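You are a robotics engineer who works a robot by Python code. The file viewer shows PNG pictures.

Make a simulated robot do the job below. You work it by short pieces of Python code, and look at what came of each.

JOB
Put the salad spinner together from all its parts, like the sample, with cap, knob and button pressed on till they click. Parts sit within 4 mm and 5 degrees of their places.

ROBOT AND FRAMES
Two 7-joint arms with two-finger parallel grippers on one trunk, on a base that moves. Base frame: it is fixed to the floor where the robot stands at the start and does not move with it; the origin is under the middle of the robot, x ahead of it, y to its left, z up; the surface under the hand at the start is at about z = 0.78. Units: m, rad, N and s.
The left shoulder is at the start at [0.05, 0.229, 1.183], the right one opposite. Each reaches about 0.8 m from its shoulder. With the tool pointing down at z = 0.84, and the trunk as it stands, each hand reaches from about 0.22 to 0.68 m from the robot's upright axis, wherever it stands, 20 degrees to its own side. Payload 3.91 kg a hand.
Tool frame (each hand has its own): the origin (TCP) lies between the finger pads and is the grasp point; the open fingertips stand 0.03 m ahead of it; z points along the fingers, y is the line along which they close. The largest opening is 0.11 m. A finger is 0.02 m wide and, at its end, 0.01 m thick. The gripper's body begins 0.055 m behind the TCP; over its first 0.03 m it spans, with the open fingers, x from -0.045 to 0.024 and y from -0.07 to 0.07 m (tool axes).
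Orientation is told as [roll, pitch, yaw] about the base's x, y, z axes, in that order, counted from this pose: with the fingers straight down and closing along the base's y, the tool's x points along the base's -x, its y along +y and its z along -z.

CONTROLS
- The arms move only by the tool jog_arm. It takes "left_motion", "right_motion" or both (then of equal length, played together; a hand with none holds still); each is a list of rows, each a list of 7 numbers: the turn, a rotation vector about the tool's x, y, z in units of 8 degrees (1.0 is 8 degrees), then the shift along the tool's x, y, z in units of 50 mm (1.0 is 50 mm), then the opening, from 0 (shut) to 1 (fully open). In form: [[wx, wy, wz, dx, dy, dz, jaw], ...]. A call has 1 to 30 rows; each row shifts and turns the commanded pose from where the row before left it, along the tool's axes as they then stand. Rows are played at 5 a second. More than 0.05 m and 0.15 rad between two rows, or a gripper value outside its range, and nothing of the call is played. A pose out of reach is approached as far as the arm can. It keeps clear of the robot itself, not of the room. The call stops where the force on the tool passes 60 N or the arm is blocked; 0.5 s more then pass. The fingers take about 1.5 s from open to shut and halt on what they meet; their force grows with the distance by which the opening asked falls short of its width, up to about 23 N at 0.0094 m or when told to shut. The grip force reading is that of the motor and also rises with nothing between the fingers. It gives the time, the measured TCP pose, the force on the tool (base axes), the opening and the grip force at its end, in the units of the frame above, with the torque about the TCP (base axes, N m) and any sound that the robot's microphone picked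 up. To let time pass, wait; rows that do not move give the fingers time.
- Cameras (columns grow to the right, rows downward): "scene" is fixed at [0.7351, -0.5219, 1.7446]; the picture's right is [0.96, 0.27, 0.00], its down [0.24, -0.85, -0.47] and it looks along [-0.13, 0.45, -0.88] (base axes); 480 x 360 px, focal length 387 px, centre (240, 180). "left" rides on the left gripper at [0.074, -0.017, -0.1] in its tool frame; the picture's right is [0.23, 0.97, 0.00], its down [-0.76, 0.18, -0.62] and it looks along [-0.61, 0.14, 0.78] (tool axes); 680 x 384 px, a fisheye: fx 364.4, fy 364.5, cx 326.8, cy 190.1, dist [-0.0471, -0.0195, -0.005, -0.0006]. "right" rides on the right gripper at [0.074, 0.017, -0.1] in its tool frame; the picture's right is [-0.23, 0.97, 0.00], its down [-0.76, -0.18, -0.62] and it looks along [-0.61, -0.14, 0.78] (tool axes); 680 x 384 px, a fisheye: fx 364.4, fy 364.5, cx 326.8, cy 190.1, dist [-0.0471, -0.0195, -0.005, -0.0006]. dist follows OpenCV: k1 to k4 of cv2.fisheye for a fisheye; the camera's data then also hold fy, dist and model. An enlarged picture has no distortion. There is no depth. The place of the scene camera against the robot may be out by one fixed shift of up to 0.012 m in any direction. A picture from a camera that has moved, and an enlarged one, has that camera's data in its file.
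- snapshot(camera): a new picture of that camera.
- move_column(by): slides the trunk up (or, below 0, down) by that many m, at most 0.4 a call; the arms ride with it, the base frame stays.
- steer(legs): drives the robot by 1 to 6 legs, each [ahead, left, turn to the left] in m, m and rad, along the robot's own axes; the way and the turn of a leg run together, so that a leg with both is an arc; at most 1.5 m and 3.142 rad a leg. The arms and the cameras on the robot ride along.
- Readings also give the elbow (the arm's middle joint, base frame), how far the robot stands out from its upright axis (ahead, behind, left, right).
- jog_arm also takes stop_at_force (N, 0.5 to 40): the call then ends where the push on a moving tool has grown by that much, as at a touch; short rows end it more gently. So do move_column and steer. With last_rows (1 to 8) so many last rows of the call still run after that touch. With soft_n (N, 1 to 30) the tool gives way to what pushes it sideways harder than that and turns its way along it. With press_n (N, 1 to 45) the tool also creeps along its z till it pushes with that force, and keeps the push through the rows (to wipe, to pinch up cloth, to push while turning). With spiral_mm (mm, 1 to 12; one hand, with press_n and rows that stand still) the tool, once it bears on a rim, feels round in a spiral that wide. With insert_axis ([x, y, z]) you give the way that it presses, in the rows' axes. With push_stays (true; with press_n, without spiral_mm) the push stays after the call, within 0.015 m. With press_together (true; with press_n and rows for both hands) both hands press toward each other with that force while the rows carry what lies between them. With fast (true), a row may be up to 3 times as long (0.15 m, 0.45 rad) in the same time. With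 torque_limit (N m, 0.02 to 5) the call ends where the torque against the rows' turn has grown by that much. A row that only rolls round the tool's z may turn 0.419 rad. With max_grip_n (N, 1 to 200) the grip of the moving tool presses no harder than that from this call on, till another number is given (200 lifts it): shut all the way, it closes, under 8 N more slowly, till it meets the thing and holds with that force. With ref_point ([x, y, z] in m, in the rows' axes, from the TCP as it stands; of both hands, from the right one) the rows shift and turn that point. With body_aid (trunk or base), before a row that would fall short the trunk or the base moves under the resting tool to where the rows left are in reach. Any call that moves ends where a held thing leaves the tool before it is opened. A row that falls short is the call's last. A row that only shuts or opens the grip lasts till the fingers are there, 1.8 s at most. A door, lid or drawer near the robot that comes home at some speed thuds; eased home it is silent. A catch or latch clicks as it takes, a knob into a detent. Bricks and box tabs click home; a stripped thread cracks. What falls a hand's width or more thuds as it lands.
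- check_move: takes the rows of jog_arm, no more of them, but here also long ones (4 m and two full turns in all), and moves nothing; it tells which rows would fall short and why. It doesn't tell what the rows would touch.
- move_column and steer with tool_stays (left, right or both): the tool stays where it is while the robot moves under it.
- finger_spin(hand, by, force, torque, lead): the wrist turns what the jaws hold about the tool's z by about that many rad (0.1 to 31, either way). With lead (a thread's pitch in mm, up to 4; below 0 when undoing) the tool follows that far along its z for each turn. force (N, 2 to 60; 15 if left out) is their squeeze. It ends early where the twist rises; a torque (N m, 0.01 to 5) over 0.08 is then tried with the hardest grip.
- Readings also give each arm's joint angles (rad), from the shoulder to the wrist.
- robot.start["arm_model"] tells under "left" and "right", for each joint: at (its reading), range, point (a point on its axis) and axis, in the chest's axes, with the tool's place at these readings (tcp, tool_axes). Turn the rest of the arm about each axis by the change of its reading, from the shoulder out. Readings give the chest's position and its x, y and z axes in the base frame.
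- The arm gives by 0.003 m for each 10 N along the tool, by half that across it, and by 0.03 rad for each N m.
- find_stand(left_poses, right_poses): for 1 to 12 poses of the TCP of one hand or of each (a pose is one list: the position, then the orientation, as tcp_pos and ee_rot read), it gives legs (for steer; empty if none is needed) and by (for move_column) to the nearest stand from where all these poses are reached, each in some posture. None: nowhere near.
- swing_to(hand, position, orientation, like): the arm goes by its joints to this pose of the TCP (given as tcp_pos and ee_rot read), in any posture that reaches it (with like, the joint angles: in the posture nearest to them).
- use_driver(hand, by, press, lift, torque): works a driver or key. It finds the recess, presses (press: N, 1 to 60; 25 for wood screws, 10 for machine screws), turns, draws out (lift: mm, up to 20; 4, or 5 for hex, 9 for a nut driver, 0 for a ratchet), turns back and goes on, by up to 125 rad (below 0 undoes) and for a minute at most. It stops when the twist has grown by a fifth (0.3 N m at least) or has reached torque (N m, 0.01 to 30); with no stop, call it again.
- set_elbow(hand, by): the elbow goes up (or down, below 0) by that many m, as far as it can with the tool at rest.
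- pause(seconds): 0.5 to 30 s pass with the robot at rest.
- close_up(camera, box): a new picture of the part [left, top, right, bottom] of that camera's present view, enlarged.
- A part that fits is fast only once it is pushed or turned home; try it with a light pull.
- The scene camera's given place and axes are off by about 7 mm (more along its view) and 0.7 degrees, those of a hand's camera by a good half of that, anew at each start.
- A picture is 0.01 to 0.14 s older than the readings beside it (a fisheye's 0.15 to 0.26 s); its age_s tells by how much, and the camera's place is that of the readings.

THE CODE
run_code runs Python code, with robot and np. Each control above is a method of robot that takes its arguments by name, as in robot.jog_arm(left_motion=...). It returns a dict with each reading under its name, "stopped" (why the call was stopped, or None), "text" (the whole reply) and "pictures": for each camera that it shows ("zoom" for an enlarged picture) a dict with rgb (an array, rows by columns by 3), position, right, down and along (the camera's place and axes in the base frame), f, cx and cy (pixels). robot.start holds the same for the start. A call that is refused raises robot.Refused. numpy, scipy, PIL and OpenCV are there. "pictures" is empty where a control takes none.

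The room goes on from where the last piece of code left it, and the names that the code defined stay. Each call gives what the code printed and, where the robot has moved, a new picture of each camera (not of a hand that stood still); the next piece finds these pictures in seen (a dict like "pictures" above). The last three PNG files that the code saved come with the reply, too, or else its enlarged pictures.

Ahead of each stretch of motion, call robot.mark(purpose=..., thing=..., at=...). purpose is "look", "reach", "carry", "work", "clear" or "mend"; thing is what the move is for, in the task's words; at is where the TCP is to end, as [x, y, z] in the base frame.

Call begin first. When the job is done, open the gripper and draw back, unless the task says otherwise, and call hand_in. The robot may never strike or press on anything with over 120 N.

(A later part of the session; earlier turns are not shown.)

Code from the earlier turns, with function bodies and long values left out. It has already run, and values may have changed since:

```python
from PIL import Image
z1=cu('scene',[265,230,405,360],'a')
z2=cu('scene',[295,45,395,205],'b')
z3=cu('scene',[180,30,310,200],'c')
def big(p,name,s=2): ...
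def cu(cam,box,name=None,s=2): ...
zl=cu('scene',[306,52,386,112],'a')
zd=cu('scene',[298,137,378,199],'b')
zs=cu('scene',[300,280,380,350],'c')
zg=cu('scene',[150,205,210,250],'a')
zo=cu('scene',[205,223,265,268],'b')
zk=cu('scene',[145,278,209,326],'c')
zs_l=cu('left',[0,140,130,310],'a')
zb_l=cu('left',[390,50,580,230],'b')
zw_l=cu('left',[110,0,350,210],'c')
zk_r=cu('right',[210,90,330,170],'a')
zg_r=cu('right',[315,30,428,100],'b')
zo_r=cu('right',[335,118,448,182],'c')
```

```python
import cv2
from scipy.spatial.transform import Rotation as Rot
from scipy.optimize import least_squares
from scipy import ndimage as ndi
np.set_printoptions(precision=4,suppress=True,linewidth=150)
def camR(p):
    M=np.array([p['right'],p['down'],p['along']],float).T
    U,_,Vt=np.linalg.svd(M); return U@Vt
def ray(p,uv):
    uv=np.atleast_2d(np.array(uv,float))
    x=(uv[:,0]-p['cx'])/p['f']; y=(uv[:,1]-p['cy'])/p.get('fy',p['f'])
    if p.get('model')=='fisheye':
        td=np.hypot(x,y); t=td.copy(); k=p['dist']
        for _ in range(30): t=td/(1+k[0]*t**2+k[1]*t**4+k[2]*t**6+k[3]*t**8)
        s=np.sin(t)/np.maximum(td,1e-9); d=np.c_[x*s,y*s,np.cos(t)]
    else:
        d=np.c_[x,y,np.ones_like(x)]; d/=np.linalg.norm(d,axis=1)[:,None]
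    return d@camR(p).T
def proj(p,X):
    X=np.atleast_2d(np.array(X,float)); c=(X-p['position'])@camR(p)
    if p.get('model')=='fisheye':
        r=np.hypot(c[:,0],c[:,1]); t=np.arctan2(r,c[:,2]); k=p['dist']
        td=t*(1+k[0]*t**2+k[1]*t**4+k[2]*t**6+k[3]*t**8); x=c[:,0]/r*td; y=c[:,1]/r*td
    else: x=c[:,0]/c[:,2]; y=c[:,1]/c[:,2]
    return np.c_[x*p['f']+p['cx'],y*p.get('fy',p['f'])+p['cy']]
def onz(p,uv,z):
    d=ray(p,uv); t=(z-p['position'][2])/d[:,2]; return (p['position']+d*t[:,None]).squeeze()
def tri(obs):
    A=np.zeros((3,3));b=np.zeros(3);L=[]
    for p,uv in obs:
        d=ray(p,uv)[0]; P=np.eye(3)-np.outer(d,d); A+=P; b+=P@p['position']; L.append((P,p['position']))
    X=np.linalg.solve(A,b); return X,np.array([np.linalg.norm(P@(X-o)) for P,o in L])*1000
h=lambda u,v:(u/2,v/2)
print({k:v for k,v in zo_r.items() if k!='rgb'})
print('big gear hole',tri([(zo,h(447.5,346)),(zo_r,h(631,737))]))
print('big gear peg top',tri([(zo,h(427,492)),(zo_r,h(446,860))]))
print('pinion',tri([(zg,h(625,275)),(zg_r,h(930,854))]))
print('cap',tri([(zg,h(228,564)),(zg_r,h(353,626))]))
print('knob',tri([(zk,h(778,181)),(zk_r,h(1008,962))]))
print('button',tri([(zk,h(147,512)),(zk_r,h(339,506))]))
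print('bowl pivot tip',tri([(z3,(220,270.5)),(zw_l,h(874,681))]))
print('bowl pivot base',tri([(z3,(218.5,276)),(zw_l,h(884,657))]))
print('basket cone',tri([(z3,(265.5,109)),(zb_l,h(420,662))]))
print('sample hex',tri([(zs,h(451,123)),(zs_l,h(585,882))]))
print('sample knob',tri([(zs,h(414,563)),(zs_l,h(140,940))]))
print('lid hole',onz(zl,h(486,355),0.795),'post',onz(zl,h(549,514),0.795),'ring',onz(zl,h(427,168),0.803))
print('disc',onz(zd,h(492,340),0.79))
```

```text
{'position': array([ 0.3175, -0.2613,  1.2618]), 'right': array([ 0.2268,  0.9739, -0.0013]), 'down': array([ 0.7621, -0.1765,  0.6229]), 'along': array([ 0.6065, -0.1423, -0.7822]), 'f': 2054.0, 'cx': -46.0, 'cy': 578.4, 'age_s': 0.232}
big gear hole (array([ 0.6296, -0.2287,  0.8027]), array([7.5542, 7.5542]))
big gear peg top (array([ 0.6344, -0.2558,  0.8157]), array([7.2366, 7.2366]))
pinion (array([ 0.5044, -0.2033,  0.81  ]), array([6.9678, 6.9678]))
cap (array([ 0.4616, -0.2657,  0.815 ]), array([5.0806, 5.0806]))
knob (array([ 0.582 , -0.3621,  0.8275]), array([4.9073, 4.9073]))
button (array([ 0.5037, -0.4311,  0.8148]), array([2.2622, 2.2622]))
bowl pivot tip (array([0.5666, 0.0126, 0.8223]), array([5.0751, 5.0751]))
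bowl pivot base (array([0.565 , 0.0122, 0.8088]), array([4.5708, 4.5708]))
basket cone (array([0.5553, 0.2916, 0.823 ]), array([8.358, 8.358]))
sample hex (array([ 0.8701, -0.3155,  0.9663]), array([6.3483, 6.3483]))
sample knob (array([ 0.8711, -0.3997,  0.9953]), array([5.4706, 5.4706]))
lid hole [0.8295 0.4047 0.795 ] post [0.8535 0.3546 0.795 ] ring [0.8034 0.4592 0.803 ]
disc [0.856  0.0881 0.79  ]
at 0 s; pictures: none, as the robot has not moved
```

```python
zr=cu('scene',[0,0,260,270],'a')
zf=cu('scene',[140,0,230,90],'b')
print(onz(robot.start['pictures']['scene'],[(100.5,350),(234,23),(407,56)],0.78))
print(onz(robot.start['pictures']['right'],[(159,72)],0.78),onz(robot.start['pictures']['left'],[(615,84)],0.78))
print(onz(robot.start['pictures']['scene'],[(151,198),(130,247),(175,76)],0.0))
r=robot.find_stand(left_poses=[[0.8535,0.355,0.83,0,0,0.45],[0.856,0.088,0.83,0,0,0],[0.565,0.012,0.95,0,0,0]],right_poses=[[0.46,-0.266,0.82,0,0,0],[0.565,0.012,0.95,0,0,0]])
print(r['text'])
```

```text
[[ 0.4078 -0.5372  0.78  ]
 [ 0.4     0.5855  0.78  ]
 [ 1.0126  0.5894  0.78  ]]
[ 0.4144 -0.5424  0.78  ] [0.4102 0.5502 0.78  ]
[[ 0.0827  0.1564  0.    ]
 [ 0.0835 -0.1068  0.    ]
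 [-0.0821  0.9461  0.    ]]
legs: [[0.225, 0.075, 0.0], [0.0, 0.0, -0.524]]
by: -0.3
at 0 s; pictures: scene, a.png, b.png
```

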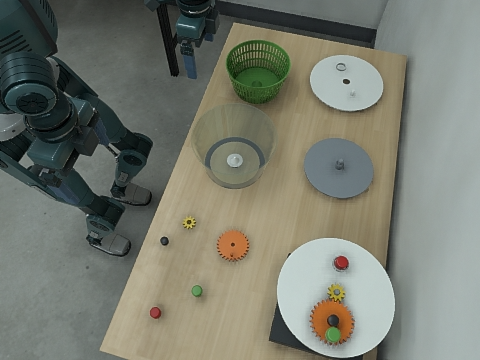

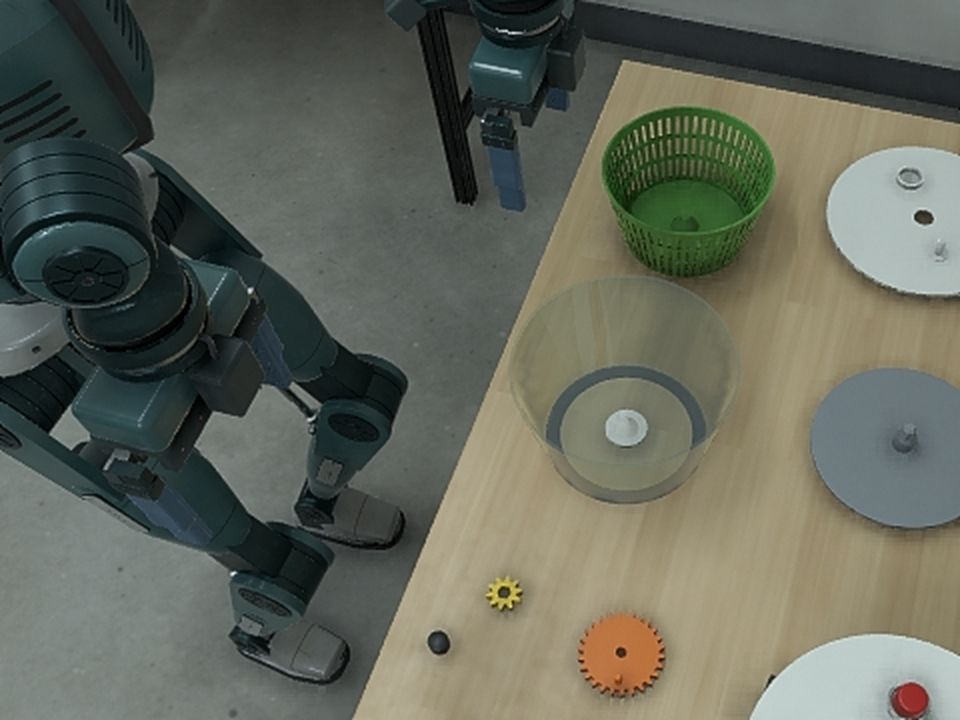

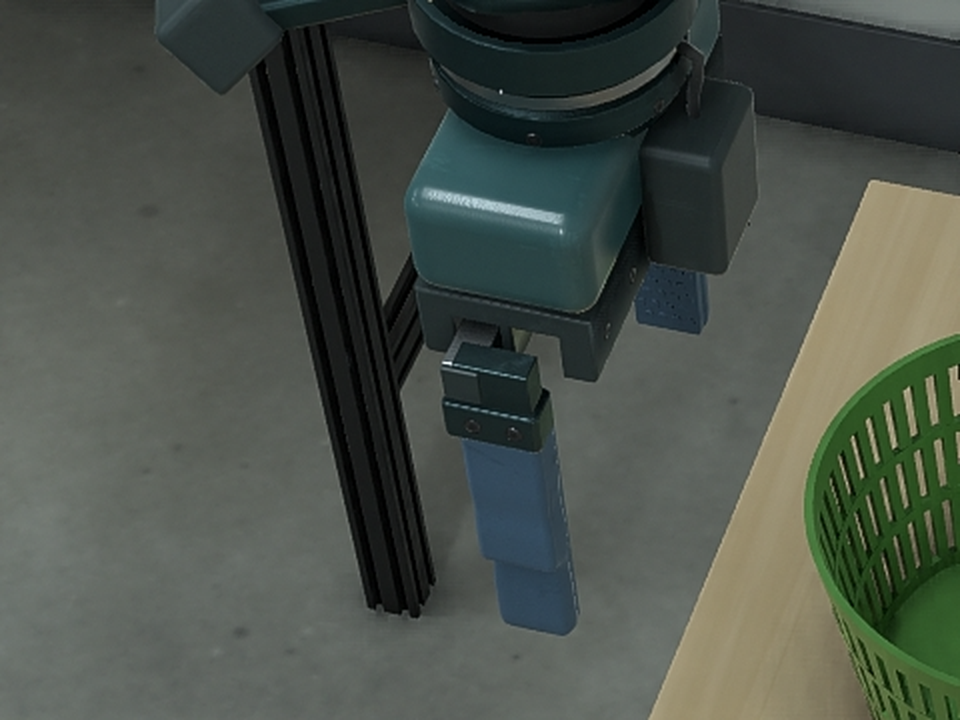

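```python
CAL={'scene':np.zeros(6),'left':np.zeros(6),'right':np.zeros(6)}
for p in [z1,z2,z3,zl,zd,zs,zg,zo,zk,zr,zf]: p['cam']='scene'
for p in [zs_l,zb_l,zw_l]: p['cam']='left'
for p in [zk_r,zg_r,zo_r]: p['cam']='right'
for c,p in robot.start['pictures'].items(): p['cam']=c
def cu(cam,box,name=None,s=None):
    r=robot.close_up(camera=cam,box=[int(round(b)) for b in box])
    p=r['pictures']['zoom']; p['cam']=cam
    if name: big(p,name,s or (2 if cam=='scene' else 1))
    return p
def cor(p,c=None):
    if c is None: c=CAL[p['cam']]
    R0=camR(p); R=R0@Rot.from_rotvec(c[:3]).as_matrix(); q=dict(p)
    q['position']=p['position']+R0@c[3:6]; q['right'],q['down'],q['along']=R.T
    return q
def circ(cx,cy,z,r,a): return np.c_[cx+r*np.cos(a),cy+r*np.sin(a),np.full(len(a),z)]
def fitc(P,scale=0.0003):
    A=np.c_[2*P[:,:2],np.ones(len(P))]; s=np.linalg.lstsq(A,(P[:,:2]**2).sum(1),rcond=None)[0]
    x0=[s[0],s[1],np.sqrt(s[2]+s[0]**2+s[1]**2)]
    r=least_squares(lambda x:np.hypot(P[:,0]-x[0],P[:,1]-x[1])-x[2],x0,loss='cauchy',f_scale=scale,x_scale=0.001)
    return r.x,r.fun
def snap(p,uv,nrm,w,sig=0.7,chan=None):
    im=p['rgb'].astype(float)
    if chan is not None: im=chan(im)[...,None]
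    s=np.arange(-w-1.5,w+1.51,0.1)
    pts=uv[:,None,:]+s[None,:,None]*nrm[:,None,:]
    pr=np.stack([ndi.map_coordinates(ndi.gaussian_filter(im[...,k],sig),[pts[...,1]-0.5,pts[...,0]-0.5],order=3,mode='nearest') for k in range(im.shape[2])],-1)
    g=np.linalg.norm(np.gradient(pr,0.1,axis=1),axis=2); m=np.abs(s)<=w+1e-6
    g=g[:,m]; ss=s[m]; i=g.argmax(1)
    out=uv+ss[i][:,None]*nrm
    H,W=im.shape[:2]
    ok=(i>0)&(i<len(ss)-1)&(out[:,0]>2)&(out[:,0]<W-2)&(out[:,1]>2)&(out[:,1]<H-2)
    return out,ok,g.max(1)
def edgec(p,z,clicks=None,c=None,w=2.5,n=90,keep=None,gmin=1.5,tol=0.6,chan=None):
    q=cor(p)
    if c is None: c,_=fitc(onz(q,clicks,z),1)
    a=np.linspace(0,2*np.pi,n,endpoint=False)
    for ww in (w,min(w,1.5)):
        uv=proj(q,circ(c[0],c[1],z,c[2],a)); t=proj(q,circ(c[0],c[1],z,c[2],a+1e-3))-uv
        t/=np.linalg.norm(t,axis=1)[:,None]; nr=np.c_[t[:,1],-t[:,0]]
        e,ok,g=snap(p,uv,nr,ww,chan=chan); ok&=g>gmin
        if keep: ok&=keep(e[:,0],e[:,1])
        e=e[ok]; px=np.linalg.norm(q['position']-[c[0],c[1],z])/q['f']
        c,res=fitc(onz(q,e,z),0.3*px)
    e=e[np.abs(res)<tol*px]
    return e,c
def show(p,pts,name,s=2,crop=None):
    im=cv2.resize(p['rgb'],None,fx=s,fy=s,interpolation=cv2.INTER_CUBIC)
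    cols=[(255,0,0),(0,0,255),(255,0,255),(255,255,0),(0,255,255),(255,255,255)]
    for k,P in enumerate(pts):
        for u,v in np.atleast_2d(P):
            if abs(u)<5000 and abs(v)<5000: cv2.circle(im,(int(round((u*s-0.5)*16)),int(round((v*s-0.5)*16))),20,cols[k%6],-1,cv2.LINE_AA,4)
    if crop: im=im[int(crop[1]*s):int(crop[3]*s),int(crop[0]*s):int(crop[2]*s)]
    Image.fromarray(im).save(name+'.png')
zbs=cu('scene',[218,36,298,106],'a')
zws=cu('scene',[186,98,282,192],'b')
zgl=cu('left',[0,0,130,130],'c')
```

```text
at 0 s; pictures: a.png, b.png, c.png
```

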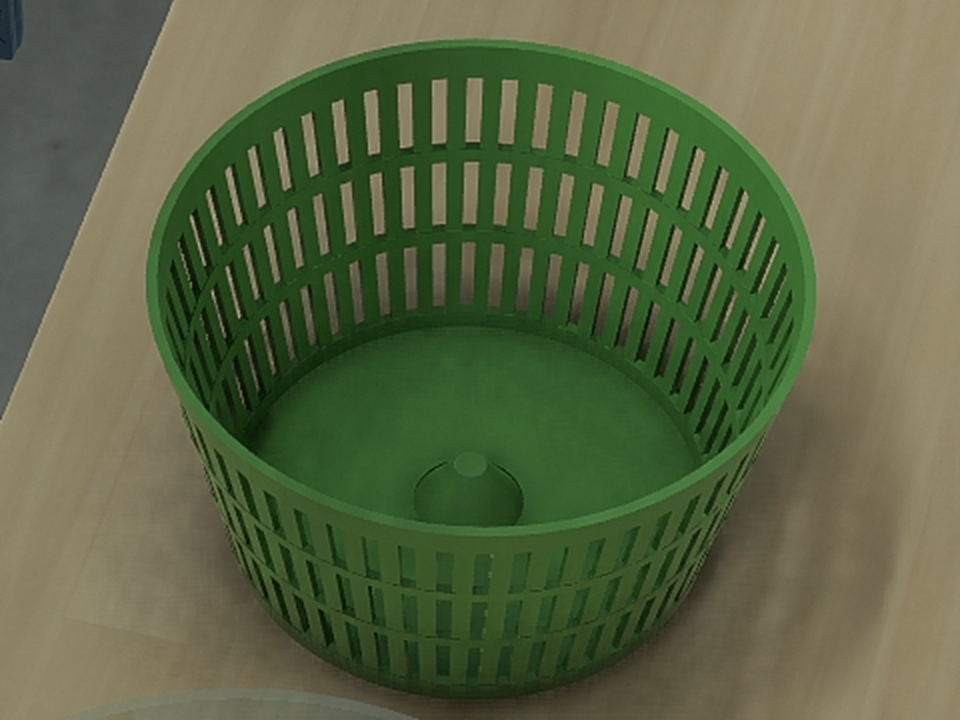

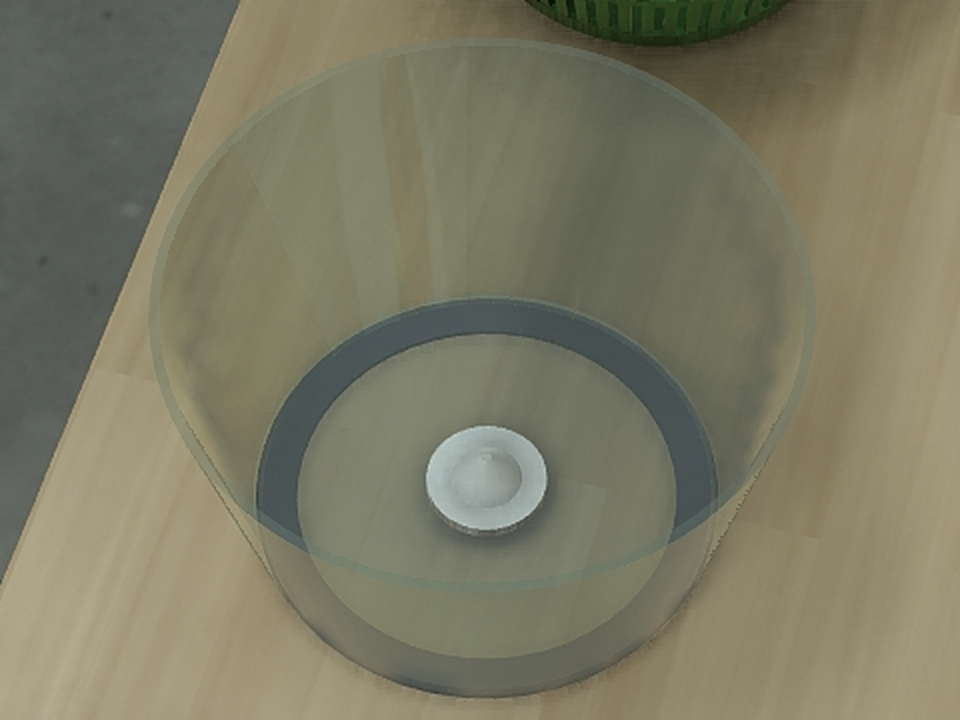

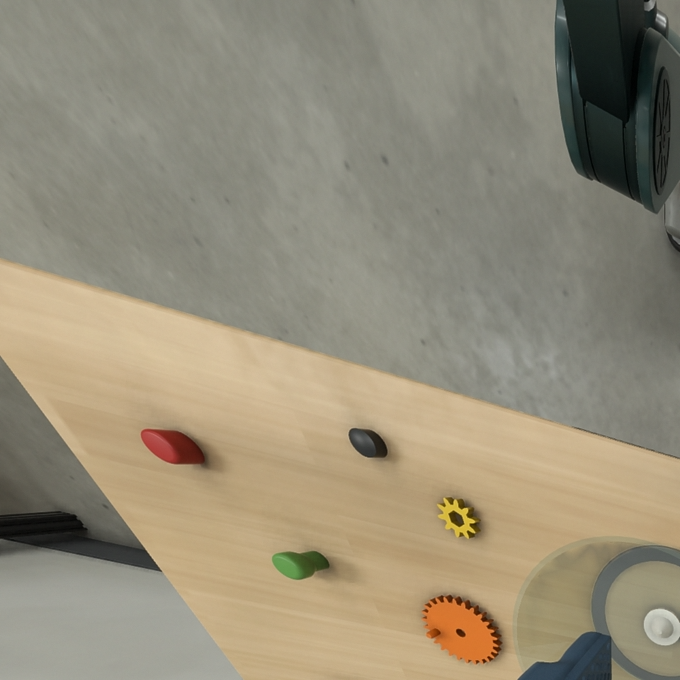

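```python
zgl2=cu('left',[60,55,125,125],'a')
zw_r=cu('right',[470,40,620,190],'b')
zl_r=cu('right',[595,140,670,225],'c')
```

```text
at 0 s; pictures: a.png, b.png, c.png
```

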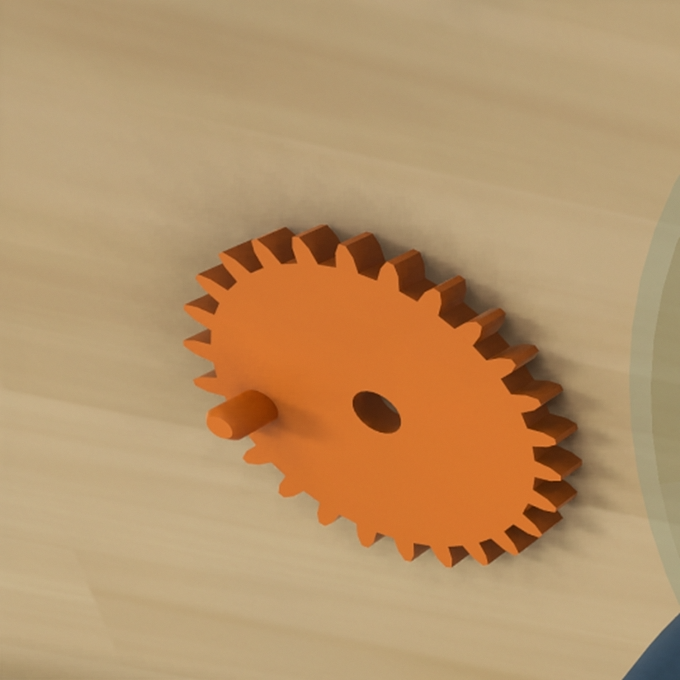

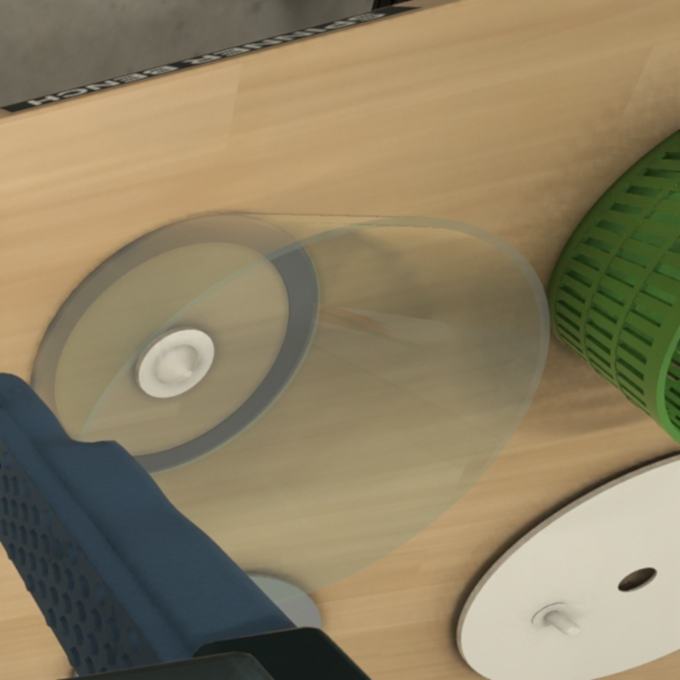

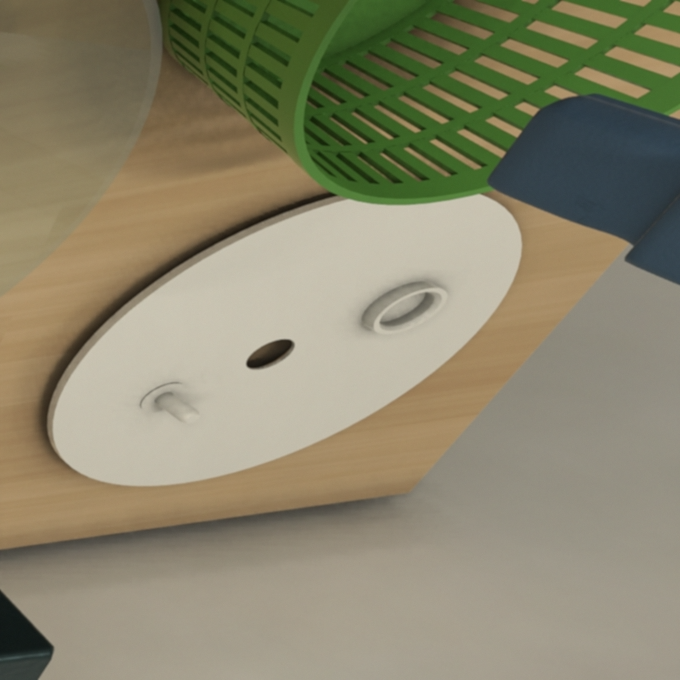

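```python
V={}   # named unknowns
OBS=[] # (kind,pic,data,names,sigma_px)
PRI=[] # (function of V -> residual)
def setv(**k):
    for n,v in k.items(): V.setdefault(n,v)
def val(W,n): return n(W) if callable(n) else (W[n] if isinstance(n,str) else n)
def addp(p,uv,names,sig=0.7): OBS.append(('p',p,np.array(uv,float),names,sig))
def addc(p,e,names,sig=0.35):
    OBS.append(('c',p,np.array(e),names,sig*np.sqrt(max(len(e),8)/8)))
def resid(W,cal,detail=False):
    out=[];cache={}
    for kind,p,d,names,sig in OBS:
        if id(p) not in cache:
            c=cal[p['cam']].copy()
            if p.get('stop') is not None: c=c+np.array([W[f"n{p['stop']}_{i}"] for i in range(6)])
            cache[id(p)]=cor(p,c)
        q=cache[id(p)]; v=[val(W,n) for n in names]
        if kind=='p': r=(proj(q,v)[0]-d)
        else:
            P=onz(q,d,v[2]); a=np.arctan2(P[:,1]-v[1],P[:,0]-v[0])
            uv=proj(q,circ(*v,a)); t=proj(q,circ(*v,a+1e-3))-uv; t/=np.linalg.norm(t,axis=1)[:,None]
            r=(d-uv)[:,0]*t[:,1]-(d-uv)[:,1]*t[:,0]
        if detail and np.sqrt((r**2).mean())>detail: print(kind,p['cam'],p.get('stop'),[n for n in names if isinstance(n,str)],len(r),'rms px %.2f'%np.sqrt((r**2).mean()))
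        out.append(r/sig)
    return np.concatenate(out)
def solve(detail=0.6):
    global SD,COV,KEYS
    keys=list(V); x0=np.r_[CAL['scene'],CAL['left'],CAL['right'],[V[k] for k in keys]]
    def un(x): return dict(zip(keys,x[18:])),{'scene':x[:6],'left':x[6:12],'right':x[12:18]}
    sg=np.r_[[0.008]*3,0.007,0.007,0.009,[0.0045]*3,[0.0025]*3,[0.0045]*3,[0.0025]*3]
    def f(x):
        W,cal=un(x); return np.r_[resid(W,cal),x[:18]/sg,[g(W) for g in PRI]]
    r=least_squares(f,x0,x_scale=0.001,max_nfev=25)
    W,cal=un(r.x); V.update(W); CAL.update(cal); COV=np.linalg.pinv(r.jac.T@r.jac); sd=np.sqrt(np.diag(COV)); SD=dict(zip(keys,sd[18:])); KEYS=keys
    resid(W,cal,detail)
    for i,c in enumerate(['scene','left','right']): print(c,(CAL[c]*1000).round(1),'+-',(sd[6*i:6*i+6]*1000).round(1))
    print('cost',r.cost)
def pv(*pre): print({k:(round(float(V[k]),4),round(float(SD[k]*1000),1)) for k in V if k.startswith(pre)})
H=lambda L:np.array(L)/2
setv(bw_x=.565,bw_y=.012,bw_zr=.92,bw_ro=.11,bw_ri=.107,bw_zp=.808,bw_rp=.022,bw_zf=.8,bw_rf=.07,bw_zt=.82,
     bk_x=.555,bk_y=.29,bk_z=.89,bk_r=.095,bk_zc=.82,bk_zb=.795,bk_rb=.07,
     g_x=.63,g_y=-.229,g_z=.803,gp_x=.634,gp_y=-.256,gp_z=.816,pi_x=.504,pi_y=-.203,pi_z=.81,
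     cap_x=.46,cap_y=-.266,cap_z=.815,kn_x=.582,kn_y=-.362,kn_z=.83,bt_x=.504,bt_y=-.431,bt_z=.815,
     ld_x=.83,ld_y=.40,ld_z=.805,ld_r=.11,ld_rh=.011,lp_x=.853,lp_y=.355,lp_z=.83,sh_x=.87,sh_y=-.315,sh_z=.966)
E={}
def cc(tag,p,clicks,names,**k):
    e,c=edgec(p,val(V,names[2]),clicks=clicks,**k); addc(p,e,names); E[tag]=e; print(tag,len(e),c)
cc('bwro_s',zws,H([(150,310),(480,37),(815,310),(480,591),(250,112)]),('bw_x','bw_y','bw_zr','bw_ro'),w=1.5,gmin=1)
cc('bwro_l',zw_l,H([(223,660),(660,255),(1302,850),(870,1243),(350,368)]),('bw_x','bw_y','bw_zr','bw_ro'),w=2.5,gmin=1,keep=lambda u,v:~((u<262)&(v>420)))
cc('bwri_l',zw_l,H([(243,660),(660,280),(1285,850),(870,1231),(365,385)]),('bw_x','bw_y','bw_zr','bw_ri'),w=2.5,gmin=1,keep=lambda u,v:~((u<262)&(v>420)))
cc('bwro_r',zw_r,[(549,330),(410,218),(150,335),(450,510),(330,583)],('bw_x','bw_y','bw_zr','bw_ro'),w=2.5,gmin=1)
cc('bwp_s',zws,H([(426,478),(487,425),(547,478),(487,530)]),('bw_x','bw_y','bw_zp','bw_rp'))
cc('bwp_l',zw_l,H([(802,650),(878,577),(966,664),(892,738)]),('bw_x','bw_y','bw_zp','bw_rp'))
cc('bwp_r',zw_r,[(138,375),(190,329),(214,350),(162,398)],('bw_x','bw_y','bw_zp','bw_rp'))
cc('bwf_s',zws,H([(297,497),(487,334),(677,497),(487,659)]),('bw_x','bw_y','bw_zf','bw_rf'))
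cc('bwf_l',zw_l,H([(631,580),(850,366),(1144,660),(920,874)]),('bw_x','bw_y','bw_zf','bw_rf'))
cc('bwf_r',zw_r,[(288,305),(215,243),(55,395),(140,454)],('bw_x','bw_y','bw_zf','bw_rf'))
cc('bk_s',zbs,H([(146,285),(480,39),(816,290),(480,536)]),('bk_x','bk_y','bk_z','bk_r'))
cc('bk_l',zb_l,H([(94,880),(680,386),(1017,650),(340,1138),(715,1066)]),('bk_x','bk_y','bk_z','bk_r'))
cc('ld_s',zl,H([(49,325),(430,37),(927,410),(540,701)]),('ld_x','ld_y','ld_z','ld_r'),keep=lambda u,v:(v<150)|((u>440)&(v<220))|(v>300),w=1.5)
cc('ld_r',zl_r,[(52,430),(130,486),(522,245),(330,434),(200,262)],('ld_x','ld_y','ld_z','ld_r'),keep=lambda u,v:(v>-0.45*u+480))
cc('ldh_s',zl,H([(440,352),(482,320),(532,358),(490,390)]),('ld_x','ld_y','ld_z','ld_rh'),keep=lambda u,v:v>172)
cc('ldh_r',zl_r,[(246,362),(284,339),(295,345),(256,368)],('ld_x','ld_y','ld_z','ld_rh'))
addp(zws,h(487,455),('bw_x','bw_y','bw_zt'));addp(zw_l,h(874,681),('bw_x','bw_y','bw_zt'));addp(zw_r,(186,374),('bw_x','bw_y','bw_zt'))
addp(zbs,h(470,464),('bk_x','bk_y','bk_zc'));addp(zb_l,h(420,662),('bk_x','bk_y','bk_zc'))
N=lambda s:(s+'_x',s+'_y',s+'_z')
for s,L in dict(g=[(zo,h(447.5,346)),(zo_r,h(631,737)),(zgl2,(377,412))],gp=[(zo,h(427,492)),(zo_r,h(446,860)),(zgl2,(219.5,425.5))],
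   pi=[(zg,h(625,275)),(zg_r,h(930,854)),(zgl,(456,519))],cap=[(zg,h(228,564)),(zg_r,h(353,626))],kn=[(zk,h(778,181)),(zk_r,h(1008,962))],bt=[(zk,h(147,512)),(zk_r,h(339,506))],
   lp=[(zl,h(568,459)),(zl_r,(193,417))],sh=[(zs,h(451,123)),(zs_l,h(585,882))]).items():
    for p,uv in L: addp(p,uv,N(s),1.5 if s in('kn','bt','lp','sh') else 0.7)
solve(0.4); pv('')
```

```text
bwro_s 86 [0.5677 0.0177 0.1117]
bwro_l 66 [0.561  0.0103 0.1045]
bwri_l 70 [0.5609 0.0103 0.1011]
bwro_r 58 [ 0.5605 -0.0113  0.1044]
bwp_s 90 [0.5682 0.016  0.0222]
bwp_l 90 [0.5622 0.0096 0.021 ]
bwp_r 90 [ 0.5632 -0.0093  0.0211]
bwf_s 89 [0.5686 0.0148 0.0698]
bwf_l 88 [0.5613 0.0098 0.0662]
bwf_r 77 [ 0.5621 -0.0103  0.0659]
bk_s 87 [0.5555 0.3129 0.0973]
bk_l 67 [0.553  0.2869 0.0916]
ld_s 68 [0.8285 0.395  0.1155]
ld_r 45 [0.816  0.3489 0.1096]
ldh_s 51 [0.8285 0.3949 0.012 ]
ldh_r 89 [0.8155 0.3492 0.0112]
c scene None ['bw_x', 'bw_y', 'bw_zr', 'bw_ro'] 86 rms px 1.40
c left None ['bw_x', 'bw_y', 'bw_zr', 'bw_ro'] 66 rms px 0.62
c left None ['bw_x', 'bw_y', 'bw_zr', 'bw_ri'] 70 rms px 0.51
c right None ['bw_x', 'bw_y', 'bw_zr', 'bw_ro'] 58 rms px 1.90
c left None ['bw_x', 'bw_y', 'bw_zp', 'bw_rp'] 90 rms px 0.47
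c right None ['bw_x', 'bw_y', 'bw_zp', 'bw_rp'] 90 rms px 0.88
c scene None ['bw_x', 'bw_y', 'bw_zf', 'bw_rf'] 89 rms px 0.45
c left None ['bw_x', 'bw_y', 'bw_zf', 'bw_rf'] 88 rms px 0.64
c right None ['bw_x', 'bw_y', 'bw_zf', 'bw_rf'] 77 rms px 1.11
c scene None ['ld_x', 'ld_y', 'ld_z', 'ld_r'] 68 rms px 3.72
c right None ['ld_x', 'ld_y', 'ld_z', 'ld_r'] 45 rms px 5.66
c scene None ['ld_x', 'ld_y', 'ld_z', 'ld_rh'] 51 rms px 1.10
c right None ['ld_x', 'ld_y', 'ld_z', 'ld_rh'] 89 rms px 9.05
p scene None ['bw_x', 'bw_y', 'bw_zt'] 2 rms px 0.82
p right None ['bw_x', 'bw_y', 'bw_zt'] 2 rms px 1.76
p left None ['bk_x', 'bk_y', 'bk_zc'] 2 rms px 0.55
p scene None ['g_x', 'g_y', 'g_z'] 2 rms px 1.99
p right None ['g_x', 'g_y', 'g_z'] 2 rms px 2.32
p left None ['g_x', 'g_y', 'g_z'] 2 rms px 1.33
p scene None ['gp_x', 'gp_y', 'gp_z'] 2 rms px 3.07
p right None ['gp_x', 'gp_y', 'gp_z'] 2 rms px 2.91
p left None ['gp_x', 'gp_y', 'gp_z'] 2 rms px 1.48
p scene None ['pi_x', 'pi_y', 'pi_z'] 2 rms px 0.80
p right None ['pi_x', 'pi_y', 'pi_z'] 2 rms px 0.86
p left None ['pi_x', 'pi_y', 'pi_z'] 2 rms px 2.24
p scene None ['cap_x', 'cap_y', 'cap_z'] 2 rms px 0.41
p scene None ['kn_x', 'kn_y', 'kn_z'] 2 rms px 3.08
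p right None ['kn_x', 'kn_y', 'kn_z'] 2 rms px 2.85
p scene None ['bt_x', 'bt_y', 'bt_z'] 2 rms px 1.59
p right None ['bt_x', 'bt_y', 'bt_z'] 2 rms px 1.38
p scene None ['lp_x', 'lp_y', 'lp_z'] 2 rms px 0.66
p right None ['lp_x', 'lp_y', 'lp_z'] 2 rms px 0.54
p scene None ['sh_x', 'sh_y', 'sh_z'] 2 rms px 1.34
p left None ['sh_x', 'sh_y', 'sh_z'] 2 rms px 2.01
scene [-4.4  2.7 -6.5  6.  11.9  9.7] +- [0.8 1.6 2.5 3.  2.5 5.3]
left [-11.3   5.3  -4.9  -1.9   4.3   0.7] +- [0.8 1.8 2.2 2.2 1.8 1.9]
right [-16.2   7.9  11.5   0.4  -4.6  -2.8] +- [0.8 1.8 2.2 2.1 1.8 1.8]
cost 4642.0479625154785
{'bw_x': (0.5793, 2.3), 'bw_y': (0.0081, 2.0), 'bw_zr': (0.9056, 3.1), 'bw_ro': (0.1115, 0.9), 'bw_ri': (0.1078, 0.8), 'bw_zp': (0.7925, 3.9), 'bw_rp': (0.0221, 0.2), 'bw_zf': (0.7825, 4.0), 'bw_rf': (0.0698, 0.5), 'bw_zt': (0.8066, 3.8), 'bk_x': (0.5663, 2.5), 'bk_y': (0.2985, 3.6), 'bk_z': (0.8797, 3.3), 'bk_r': (0.0962, 0.7), 'bk_zc': (0.8028, 3.9), 'bk_zb': (-12.2477, 0.0), 'bk_rb': (1.621, 0.0), 'g_x': (0.6435, 2.7), 'g_y': (-0.2298, 2.1), 'g_z': (0.7898, 3.9), 'gp_x': (0.6482, 2.7), 'gp_y': (-0.2576, 2.2), 'gp_z': (0.8035, 3.8), 'pi_x': (0.5164, 2.0), 'pi_y': (-0.2018, 1.9), 'pi_z': (0.7873, 3.9), 'cap_x': (0.4726, 1.9), 'cap_y': (-0.2655, 2.1), 'cap_z': (0.7868, 4.0), 'kn_x': (0.5959, 2.5), 'kn_y': (-0.3658, 2.7), 'kn_z': (0.8098, 3.9), 'bt_x': (0.5159, 2.2), 'bt_y': (-0.4367, 3.1), 'bt_z': (0.7918, 4.0), 'ld_x': (0.8351, 4.1), 'ld_y': (0.3624, 4.2), 'ld_z': (0.8173, 3.8), 'ld_r': (0.1097, 0.8), 'ld_rh': (0.0125, 0.1), 'lp_x': (0.8593, 4.3), 'lp_y': (0.3238, 4.3), 'lp_z': (0.826, 4.0), 'sh_x': (0.883, 4.3), 'sh_y': (-0.321, 2.8), 'sh_z': (0.9676, 2.9)}
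at 0 s; pictures: none, as the robot has not moved
```

```python
S=robot.start['pictures']
def cang(p,uv):
    d=ray(p,uv)[0]@camR(p); return np.degrees([np.arccos(d[2]),np.arctan2(d[1],d[0])])
def blob(p,uv,r=5,dark=True):
    u,v=int(uv[0]),int(uv[1]); a=p['rgb'][v-r:v+r+1,u-r:u+r+1,0].astype(float)
    w=(np.median(a)-a) if dark else (a-np.median(a)); w=np.clip(w-0.3*w.max(),0,None); yy,xx=np.mgrid[-r:r+1,-r:r+1]
    return (u+0.5+(w*xx).sum()/w.sum(),v+0.5+(w*yy).sum()/w.sum())
for p,uv,z,uz in [(S['right'],(634,184),zl_r,(270.5,353.5)),(S['right'],(634,184),zw_r,(637,579.5)),(S['right'],(389,153),zo_r,h(631,737)),(S['left'],(89,96),zgl2,(377,412)),(S['left'],(89,96),zgl,(460,632.5)),(S['scene'],(346,82),zl,h(486,355)),(S['scene'],(233,244),zo,h(447.5,346))]:
    b=blob(p,uv); print(np.round(b,1),cang(p,b),cang(z,uz),z['f'],z['cx'],z['cy'],z.get('fy'))
```

```text
[634.6 184.4] [51.0828 -1.0573] [51.0557 -1.0885] 961.5 -919.0 376.1 None
[634.6 184.4] [51.0828 -1.0573] [51.0437 -1.0652] 778.5 -325.7 597.4 None
[389.7 153.4] [ 11.466  -30.2597] [ 11.5034 -30.141 ] 2054.0 -46.0 578.4 None
[89.6 96.1] [  41.3834 -158.3878] [  41.3847 -158.3941] 1704.4 1773.3 965.0 None
[89.6 96.1] [  41.3834 -158.3878] [  41.4593 -158.396 ] 347.7 745.6 745.6 None
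[346.4  81.6] [ 20.5197 -42.7777] [ 20.5307 -42.741 ] 2323.3 -396.0 768.0 None
[232.9 244.7] [ 9.5361 96.3078] [ 9.5301 96.2094] 3097.7 280.0 -344.0 None
at 0 s; pictures: none, as the robot has not moved
```

```python
V.pop('bk_zb');V.pop('bk_rb')
for c in CAL: CAL[c]=np.zeros(7)
def cor(p,c=None):
    if c is None:
        c=CAL[p['cam']].copy()
        if p.get('stop') is not None and f"n{p['stop']}_0" in V: c[:6]+=[V[f"n{p['stop']}_{i}"] for i in range(6)]
    R0=camR(p); R=R0@Rot.from_rotvec(c[:3]).as_matrix(); q=dict(p)
    q['position']=p['position']+R0@c[3:6]; q['right'],q['down'],q['along']=R.T
    q['f']=p['f']*(1+c[6])
    if 'fy' in p: q['fy']=p['fy']*(1+c[6])
    return q
def resid(W,cal,detail=False):
    out=[];cache={}
    for kind,p,d,names,sig in OBS:
        if id(p) not in cache:
            c=cal[p['cam']].copy()
            if p.get('stop') is not None: c[:6]+=np.array([W[f"n{p['stop']}_{i}"] for i in range(6)])
            cache[id(p)]=cor(p,c)
        q=cache[id(p)]; v=[val(W,n) for n in names]
        if kind=='p': r=(proj(q,v)[0]-d)
        else:
            P=onz(q,d,v[2]); a=np.arctan2(P[:,1]-v[1],P[:,0]-v[0])
            uv=proj(q,circ(*v,a)); t=proj(q,circ(*v,a+1e-3))-uv; t/=np.linalg.norm(t,axis=1)[:,None]
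            r=(d-uv)[:,0]*t[:,1]-(d-uv)[:,1]*t[:,0]
        if detail and np.sqrt((r**2).mean())>detail: print(kind,p['cam'],p.get('stop'),[n for n in names if isinstance(n,str)],len(r),'rms px %.2f'%np.sqrt((r**2).mean()))
        out.append(r/sig)
    return np.concatenate(out)
SG=np.r_[[0.01]*3,0.008,0.008,0.012,0.03,[0.006]*3,[0.003]*3,0.03,[0.006]*3,[0.003]*3,0.03]
def solve(detail=0.6):
    global SD,COV,KEYS
    keys=list(V); x0=np.r_[CAL['scene'],CAL['left'],CAL['right'],[V[k] for k in keys]]
    def un(x): return dict(zip(keys,x[21:])),{'scene':x[:7],'left':x[7:14],'right':x[14:21]}
    def f(dx):
        x=x0+dx*1e-3
        W,cal=un(x); return np.r_[resid(W,cal),x[:21]/SG,[g(W) for g in PRI],dx[21:]/300]
    dx=np.zeros(len(x0))
    for it in range(8):
        r0=f(dx); J=np.stack([(f(dx+1e-3*e)-r0)/1e-3 for e in np.eye(len(dx))],1)
        st=np.linalg.lstsq(J,-r0,rcond=None)[0]; dx+=st
        if np.abs(st).max()<0.05: break
    W,cal=un(x0+dx*1e-3); V.update(W); CAL.update(cal); COV=np.linalg.inv(J.T@J)*1e-6; sd=np.sqrt(np.diag(COV)); SD=dict(zip(keys,sd[21:])); KEYS=keys
    resid(W,cal,detail)
    for i,c in enumerate(['scene','left','right']): print(c,(CAL[c]*1000).round(1),'+-',(sd[7*i:7*i+7]*1000).round(1))
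    print('chi2',(f(dx)**2).sum(),'it',it)
solve(0.5); pv('')
```

```text
p scene None ['bw_x', 'bw_y', 'bw_zt'] 2 rms px 0.73
p right None ['bw_x', 'bw_y', 'bw_zt'] 2 rms px 1.33
p scene None ['kn_x', 'kn_y', 'kn_z'] 2 rms px 0.58
p right None ['kn_x', 'kn_y', 'kn_z'] 2 rms px 0.54
scene [-0.9  1.6  2.7  0.3 16.7  7.9  8.1] +- [1.2 1.9 3.2 3.6 3.1 7.7 5.9]
left [-5.   1.9 -1.9 -0.4 -0.3  1.   1. ] +- [1.  2.3 2.9 2.6 2.2 2.2 1.9]
right [ 2.6  2.9  0.3  1.8  0.4 -2.8 -1.1] +- [0.8 2.3 2.9 2.6 2.1 2.1 1.4]
chi2 72.70657910429404 it 4
{'bw_x': (0.5729, 2.8), 'bw_y': (0.0074, 2.5), 'bw_zr': (0.9025, 3.9), 'bw_ro': (0.1109, 1.1), 'bw_ri': (0.1073, 1.0), 'bw_zp': (0.7881, 4.9), 'bw_rp': (0.0221, 0.2), 'bw_zf': (0.7778, 5.0), 'bw_rf': (0.0698, 0.7), 'bw_zt': (0.8024, 4.8), 'bk_x': (0.5621, 3.1), 'bk_y': (0.2983, 4.5), 'bk_z': (0.8744, 4.2), 'bk_r': (0.0962, 1.0), 'bk_zc': (0.7972, 4.9), 'g_x': (0.636, 3.2), 'g_y': (-0.2306, 2.6), 'g_z': (0.7868, 4.9), 'gp_x': (0.6407, 3.3), 'gp_y': (-0.2583, 2.7), 'gp_z': (0.8006, 4.8), 'pi_x': (0.5097, 2.4), 'pi_y': (-0.2031, 2.3), 'pi_z': (0.7869, 4.9), 'cap_x': (0.466, 2.3), 'cap_y': (-0.267, 2.6), 'cap_z': (0.7892, 4.9), 'kn_x': (0.5883, 3.0), 'kn_y': (-0.3666, 3.3), 'kn_z': (0.8117, 4.7), 'bt_x': (0.5089, 2.7), 'bt_y': (-0.4369, 3.8), 'bt_z': (0.7965, 4.8), 'ld_x': (0.8327, 5.3), 'ld_y': (0.3786, 5.6), 'ld_z': (0.7901, 5.0), 'ld_r': (0.1143, 1.2), 'ld_rh': (0.0118, 0.1), 'lp_x': (0.8557, 5.5), 'lp_y': (0.3299, 5.3), 'lp_z': (0.8105, 5.0), 'sh_x': (0.8755, 5.2), 'sh_y': (-0.3239, 3.4), 'sh_z': (0.9613, 3.5)}
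at 0 s; pictures: none, as the robot has not moved
```

```python
SG[[6,13,20]]=[0.004,0.0005,0.0005]
setv(tz=0.78)
PRI.append(lambda W:(W['tz']-0.78)/0.003)
setv(bk_rb=0.075,bw_rb=0.085,bk_ri=0.093)
cc('bkb_s',zbs,H([(470,697),(330,664),(610,668),(270,612),(670,618)]),('bk_x','bk_y','tz','bk_rb'),keep=lambda u,v:v>312,n=180,chan=lambda im:im[...,1]-im[...,0])
cc('bwb_s',zws,H([(487,699),(350,660),(620,663),(290,603),(685,600)]),('bw_x','bw_y','tz','bw_rb'),keep=lambda u,v:v>305,n=180)
cc('bki_l',zb_l,H([(110,880),(680,404),(999,650),(340,1123),(705,1052)]),('bk_x','bk_y','bk_z','bk_ri'))
solve(0.5); pv('b','tz','ld','lp')
e,c=edgec(zd,0.79,clicks=H([(88,315),(450,10),(893,400),(540,704)]),w=1.5); print('disc',c,len(e))
AM=robot.start['arm_model']
def fk(hand,q):
    m=AM[hand]; R=np.eye(3); t=np.zeros(3); pts=[]
    for i in range(7):
        a=np.array(m['axis'][i]); a/=np.linalg.norm(a); p=np.array(m['point'][i]); pts.append(R@p+t)
        Ri=Rot.from_rotvec(a*(q[i]-m['at'][i])).as_matrix(); t=t+R@(p-Ri@p); R=R@Ri
    return R@np.array(m['tcp'])+t, R@np.array(m['tool_axes']).T, np.array(pts)
R0=np.diag([-1.,1,-1])
def Rof(rpy): return Rot.from_euler('xyz',rpy).as_matrix()@R0
def rpyof(R): return Rot.from_matrix(R@R0.T).as_euler('xyz')
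def ik(hand,pos,rpy,base,q0):
    Rb=Rot.from_euler('z',base[2]).as_matrix(); p=Rb.T@(np.array(pos)-[base[0],base[1],base[3]]); R=Rb.T@Rof(rpy)
    lo,hi=np.array(AM[hand]['range']).T; q0=np.clip(q0,lo+0.03,hi-0.03)
    def f(q):
        a,b,_=fk(hand,q); return np.r_[(a-p)*10,Rot.from_matrix(b@R.T).as_rotvec(),(q-q0)*0.01]
    r=least_squares(f,q0,bounds=(lo+0.02,hi-0.02)); 
    return r.x,np.linalg.norm(r.fun[:6]),Rb@fk(hand,r.x)[2][3]+[base[0],base[1],base[3]]
base=(0.21,0.02,-0.3,1.183)
q=np.array(AM['left']['at'])
for pos,rpy in [((.562,.39,.9),(-.21,0,0)),((.573,.10,.91),(-.21,0,0)),((.858,.07,.82),(0,0,0)),((.573,.007,.93),(0,0,0)),((.856,.33,.825),(0,0,.44)),((.573,-.047,.95),(0,0,0))]:
    q,e,el=ik('left',pos,rpy,base,q); print('L',pos,q.round(2),round(e,3),el.round(2))
for q in [np.array(AM['right']['at']),np.array([1.2,0.6,1.0,1.6,-1.0,-1.4,0.5]),np.array([1.2,0.6,-1.0,1.6,-1.0,1.4,-2.5])]:
  for pos,rpy in [((.51,-.203,.95),(0,0,-.3)),((.51,-.203,.812),(0,0,-.3)),((.573,.007,.95),(0,0,0)),((.636,-.23,.812),(0,0,-.3)),((.509,-.437,.82),(0,0,-.5)),((.573,.07,.95),(0,0,0))]:
    q,e,el=ik('right',pos,rpy,base,q); print('R',pos,q.round(2),round(e,3),el.round(2))
  print()
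```

```text
bkb_s 52 [0.5628 0.2956 0.0738]
bwb_s 51 [0.5734 0.0061 0.0853]
bki_l 75 [0.5621 0.2983 0.093 ]
p scene None ['bw_x', 'bw_y', 'bw_zt'] 2 rms px 0.72
p right None ['bw_x', 'bw_y', 'bw_zt'] 2 rms px 1.34
p scene None ['gp_x', 'gp_y', 'gp_z'] 2 rms px 0.50
p scene None ['kn_x', 'kn_y', 'kn_z'] 2 rms px 0.64
p right None ['kn_x', 'kn_y', 'kn_z'] 2 rms px 0.59
scene [-1.6  1.5  3.  -0.2 15.3 14.5  2.5] +- [1.  1.9 3.2 3.2 2.5 5.8 3.2]
left [-5.2  2.  -1.6 -0.9  0.   0.5  0.1] +- [0.7 2.3 2.8 2.3 2.1 1.9 0.5]
right [ 2.8  3.3  0.4  2.   0.9 -3.4 -0.1] +- [0.8 2.3 2.9 2.3 2.1 2.1 0.5]
chi2 80.2782601216554 it 1
{'bw_x': (0.5725, 2.4), 'bw_y': (0.0071, 2.3), 'bw_zr': (0.904, 2.1), 'bw_ro': (0.1106, 0.7), 'bw_ri': (0.107, 0.7), 'bw_zp': (0.7898, 2.6), 'bw_rp': (0.0221, 0.1), 'bw_zf': (0.7796, 2.6), 'bw_rf': (0.0696, 0.4), 'bw_zt': (0.8041, 2.5), 'bk_x': (0.5618, 2.8), 'bk_y': (0.2974, 3.3), 'bk_z': (0.8759, 2.2), 'bk_r': (0.0961, 0.6), 'bk_zc': (0.7989, 2.6), 'bt_x': (0.5085, 2.5), 'bt_y': (-0.4359, 2.9), 'bt_z': (0.7985, 2.7), 'ld_x': (0.832, 4.0), 'ld_y': (0.3778, 4.0), 'ld_z': (0.7915, 2.7), 'ld_r': (0.1141, 0.7), 'ld_rh': (0.0117, 0.1), 'lp_x': (0.8549, 4.1), 'lp_y': (0.329, 4.1), 'lp_z': (0.8119, 3.0), 'tz': (0.779, 2.6), 'bk_rb': (0.0741, 0.7), 'bw_rb': (0.0852, 0.7), 'bk_ri': (0.0928, 0.6)}
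disc [0.8556 0.0646 0.0958] 85
L (0.562, 0.39, 0.9) [ 1.49  2.02 -1.87  2.14  1.6  -1.16  0.37] 0.0 [0.3  0.53 1.19]
L (0.573, 0.1, 0.91) [ 1.42  1.1  -1.76  2.34  1.29 -1.18  1.57] 0.0 [0.55 0.43 1.16]
L (0.858, 0.07, 0.82) [ 1.29  0.39 -1.64  0.77  1.52 -1.26  0.69] 0.001 [0.62 0.24 1.1 ]
L (0.573, 0.007, 0.93) [ 1.42  0.62 -1.63  2.11  1.39 -1.51  1.8 ] 0.0 [0.62 0.3  1.14]
L (0.856, 0.33, 0.825) [ 1.22  0.92 -1.54  0.9   1.56 -1.24  0.73] 0.0 [0.58 0.39 1.11]
L (0.573, -0.047, 0.95) [ 1.43  0.44 -1.56  1.97  1.43 -1.57  1.84] 0.0 [0.63 0.25 1.14]
R (0.51, -0.203, 0.95) [-1.13  2.55  0.93  2.17 -1.47  1.03 -1.71] 0.036 [ 0.38 -0.44  1.29]
R (0.51, -0.203, 0.812) [-1.13  2.55  0.43  2.18 -1.89  0.33 -1.57] 0.665 [ 0.37 -0.45  1.28]
R (0.573, 0.007, 0.95) [-1.13  2.55  0.96  2.26 -1.64  0.36 -1.79] 1.311 [ 0.38 -0.44  1.29]
R (0.636, -0.23, 0.812) [-1.13  2.55  0.5   1.94 -1.62  0.26 -1.9 ] 1.004 [ 0.37 -0.44  1.28]
R (0.509, -0.437, 0.82) [-1.13  2.51  0.18  1.73 -1.11  0.48 -2.39] 0.001 [ 0.36 -0.46  1.27]
R (0.573, 0.07, 0.95) [-1.13  2.55  0.99  2.3  -1.7   0.28 -1.7 ] 1.756 [ 0.38 -0.44  1.29]

R (0.51, -0.203, 0.95) [-0.02 -0.38 -0.34  2.38 -0.58 -1.99 -0.09] 0.445 [ 0.24 -0.1   0.9 ]
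R (0.51, -0.203, 0.812) [ 0.   -0.38 -0.1   1.98 -0.42 -1.99 -0.07] 0.004 [ 0.24 -0.11  0.9 ]
R (0.573, 0.007, 0.95) [ 0.26 -0.38 -0.75  1.92 -0.12 -1.99  0.44] 0.402 [ 0.31 -0.12  0.91]
R (0.636, -0.23, 0.812) [ 0.47 -0.07 -0.29  1.46  0.07 -1.93  0.32] 0.0 [ 0.35 -0.23  0.92]
R (0.509, -0.437, 0.82) [ 0.24  0.35  0.07  1.73  0.35 -1.99  0.19] 0.0 [ 0.24 -0.34  0.91]
R (0.573, 0.07, 0.95) [ 0.99 -0.29 -1.19  1.47  0.9  -1.99  1.21] 0.0 [ 0.46 -0.19  1.03]

R (0.51, -0.203, 0.95) [ 1.23  0.71 -1.36  2.16 -1.79  1.7  -1.73] 0.0 [ 0.36 -0.46  1.1 ]
R (0.51, -0.203, 0.812) [ 1.01  0.68 -1.55  1.98 -2.1   1.45 -1.81] 0.0 [ 0.34 -0.45  1.05]
R (0.573, 0.007, 0.95) [ 1.28 -0.02 -1.43  1.65 -1.86  1.74 -1.82] 0.0 [ 0.48 -0.28  1.1 ]
R (0.636, -0.23, 0.812) [ 1.11  0.47 -1.47  1.46 -1.97  1.41 -2.14] 0.0 [ 0.4  -0.41  1.06]
R (0.509, -0.437, 0.82) [ 1.03  1.13 -1.44  1.73 -1.86  1.26 -2.31] 0.0 [ 0.23 -0.51  1.11]
R (0.573, 0.07, 0.95) [ 1.33 -0.21 -1.49  1.48 -1.82  1.68 -1.78] 0.0 [ 0.49 -0.22  1.11]
at 0 s; pictures: none, as the robot has not moved
```

```python
def swingdev(hand,q0,q1,base,pr=False):
    Rb=Rot.from_euler('z',base[2]).as_matrix(); o=np.array([base[0],base[1],base[3]])
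    F=[fk(hand,q0+(q1-q0)*s) for s in np.linspace(0,1,21)]
    P=np.array([Rb@f[0]+o for f in F]); d=P[-1]-P[0]; s=np.clip((P-P[0])@d/(d@d),0,1)
    if pr:
        for f,p in list(zip(F,P))[::2]: print(p.round(3),rpyof(Rb@f[1]).round(2),(Rb@f[2][3]+o).round(2))
    return np.linalg.norm(P-P[0]-s[:,None]*d,axis=1).max(),P[:,2].min()
qr0=np.array(AM['right']['at'])
for tgt in [(.51,-.203,.92),(.51,-.25,.95),(.509,-.437,.92)]:
  for qs in [np.array([1.2,0.7,-1.4,2,-1.8,1.5,-1.8]),np.array([1.7,1.0,-1.8,2,-1.6,1.2,-1.8]),np.array([0.8,0.5,-1.2,2,-2,1.8,-1.8])]:
    q,e,el=ik('right',tgt,(0,0,-.3),base,qs); print(tgt,q.round(2),round(e,3),swingdev('right',qr0,q,base))
q,e,el=ik('right',(.51,-.203,.92),(0,0,-.3),base,np.array([1.2,0.7,-1.4,2,-1.8,1.5,-1.8])); swingdev('right',qr0,q,base,True)
for z in (0.85,0.95,1.05,1.15): print(z,onz(cor(zr),H([(152,135),(154,70),(160,175)]),z))
print(robot.check_move(right_motion=[[0,0,0,1,2,7,0.5]])['text'])
```

```text
(0.51, -0.203, 0.92) [ 1.23  0.71 -1.46  2.14 -1.85  1.61 -1.74] 0.0 (np.float64(0.18067275228136465), np.float64(0.9199885015952429))
(0.51, -0.203, 0.92) [ 1.63  0.68 -1.89  2.14 -1.69  1.31 -1.68] 0.0 (np.float64(0.1634973389475565), np.float64(0.9200004217730038))
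(0.51, -0.203, 0.92) [ 0.91  0.64 -1.11  2.14 -2.    1.86 -1.83] 0.0 (np.float64(0.1944640448385259), np.float64(0.9115868788922559))
(0.51, -0.25, 0.95) [ 1.28  0.86 -1.39  2.15 -1.75  1.64 -1.87] 0.0 (np.float64(0.17030541511264863), np.float64(0.9495738986375266))
(0.51, -0.25, 0.95) [ 1.7   0.84 -1.87  2.15 -1.61  1.35 -1.84] 0.0 (np.float64(0.15890062376660696), np.float64(0.9499998388955806))
(0.51, -0.25, 0.95) [ 0.95  0.77 -1.01  2.15 -1.89  1.88 -1.93] 0.0 (np.float64(0.17908178032650782), np.float64(0.9443368203971141))
(0.509, -0.437, 0.92) [ 1.21  1.21 -1.37  1.86 -1.73  1.47 -2.49] 0.0 (np.float64(0.16106107477256318), np.float64(0.9199998308855729))
(0.509, -0.437, 0.92) [ 1.65  1.2  -1.91  1.86 -1.62  1.31 -2.48] 0.0 (np.float64(0.1640569891397673), np.float64(0.9199997955377432))
(0.509, -0.437, 0.92) [ 0.88  1.16 -0.95  1.86 -1.83  1.61 -2.52] 0.0 (np.float64(0.1551685167823423), np.float64(0.9199998929976874))
[ 0.503 -0.361  1.162] [ 0.   0.  -0.3] [ 0.22 -0.45  1.38]
[ 0.471 -0.422  1.148] [ 0.03 -0.02 -0.51] [ 0.17 -0.47  1.36]
[ 0.441 -0.459  1.118] [ 0.07 -0.   -0.68] [ 0.13 -0.49  1.32]
[ 0.422 -0.473  1.076] [ 0.12  0.05 -0.8 ] [ 0.11 -0.5   1.27]
[ 0.417 -0.464  1.03 ] [ 0.16  0.12 -0.85] [ 0.11 -0.51  1.22]
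[ 0.427 -0.436  0.989] [ 0.19  0.18 -0.84] [ 0.12 -0.52  1.17]
[ 0.445 -0.394  0.956] [ 0.2   0.22 -0.78] [ 0.15 -0.52  1.13]
[ 0.467 -0.344  0.935] [ 0.19  0.22 -0.69] [ 0.2  -0.51  1.1 ]
[ 0.487 -0.291  0.925] [ 0.16  0.18 -0.57] [ 0.25 -0.5   1.09]
[ 0.501 -0.242  0.921] [ 0.1   0.11 -0.44] [ 0.3  -0.49  1.09]
[ 0.51  -0.203  0.92 ] [ 0.   0.  -0.3] [ 0.36 -0.46  1.1 ]
0.85 [[-0.0572  0.2053  0.85  ]
 [-0.1071  0.3041  0.85  ]
 [-0.0183  0.1513  0.85  ]]
0.95 [[ 0.0336  0.1215  0.95  ]
 [-0.0107  0.2089  0.95  ]
 [ 0.068   0.0736  0.95  ]]
1.05 [[ 0.1244  0.0376  1.05  ]
 [ 0.0858  0.1137  1.05  ]
 [ 0.1543 -0.0041  1.05  ]]
1.15 [[ 0.2151 -0.0463  1.15  ]
 [ 0.1823  0.0185  1.15  ]
 [ 0.2406 -0.0818  1.15  ]]
right hand would fall short: row 1 (row 1: joint 1, 2 at its end (1 is at the shoulder); short by 0.053 m and 0.0 rad; another posture of the arm reaches the last pose; with body_aid the robot looks for a place from which the rows are in reach)
at 0 s; pictures: scene
```

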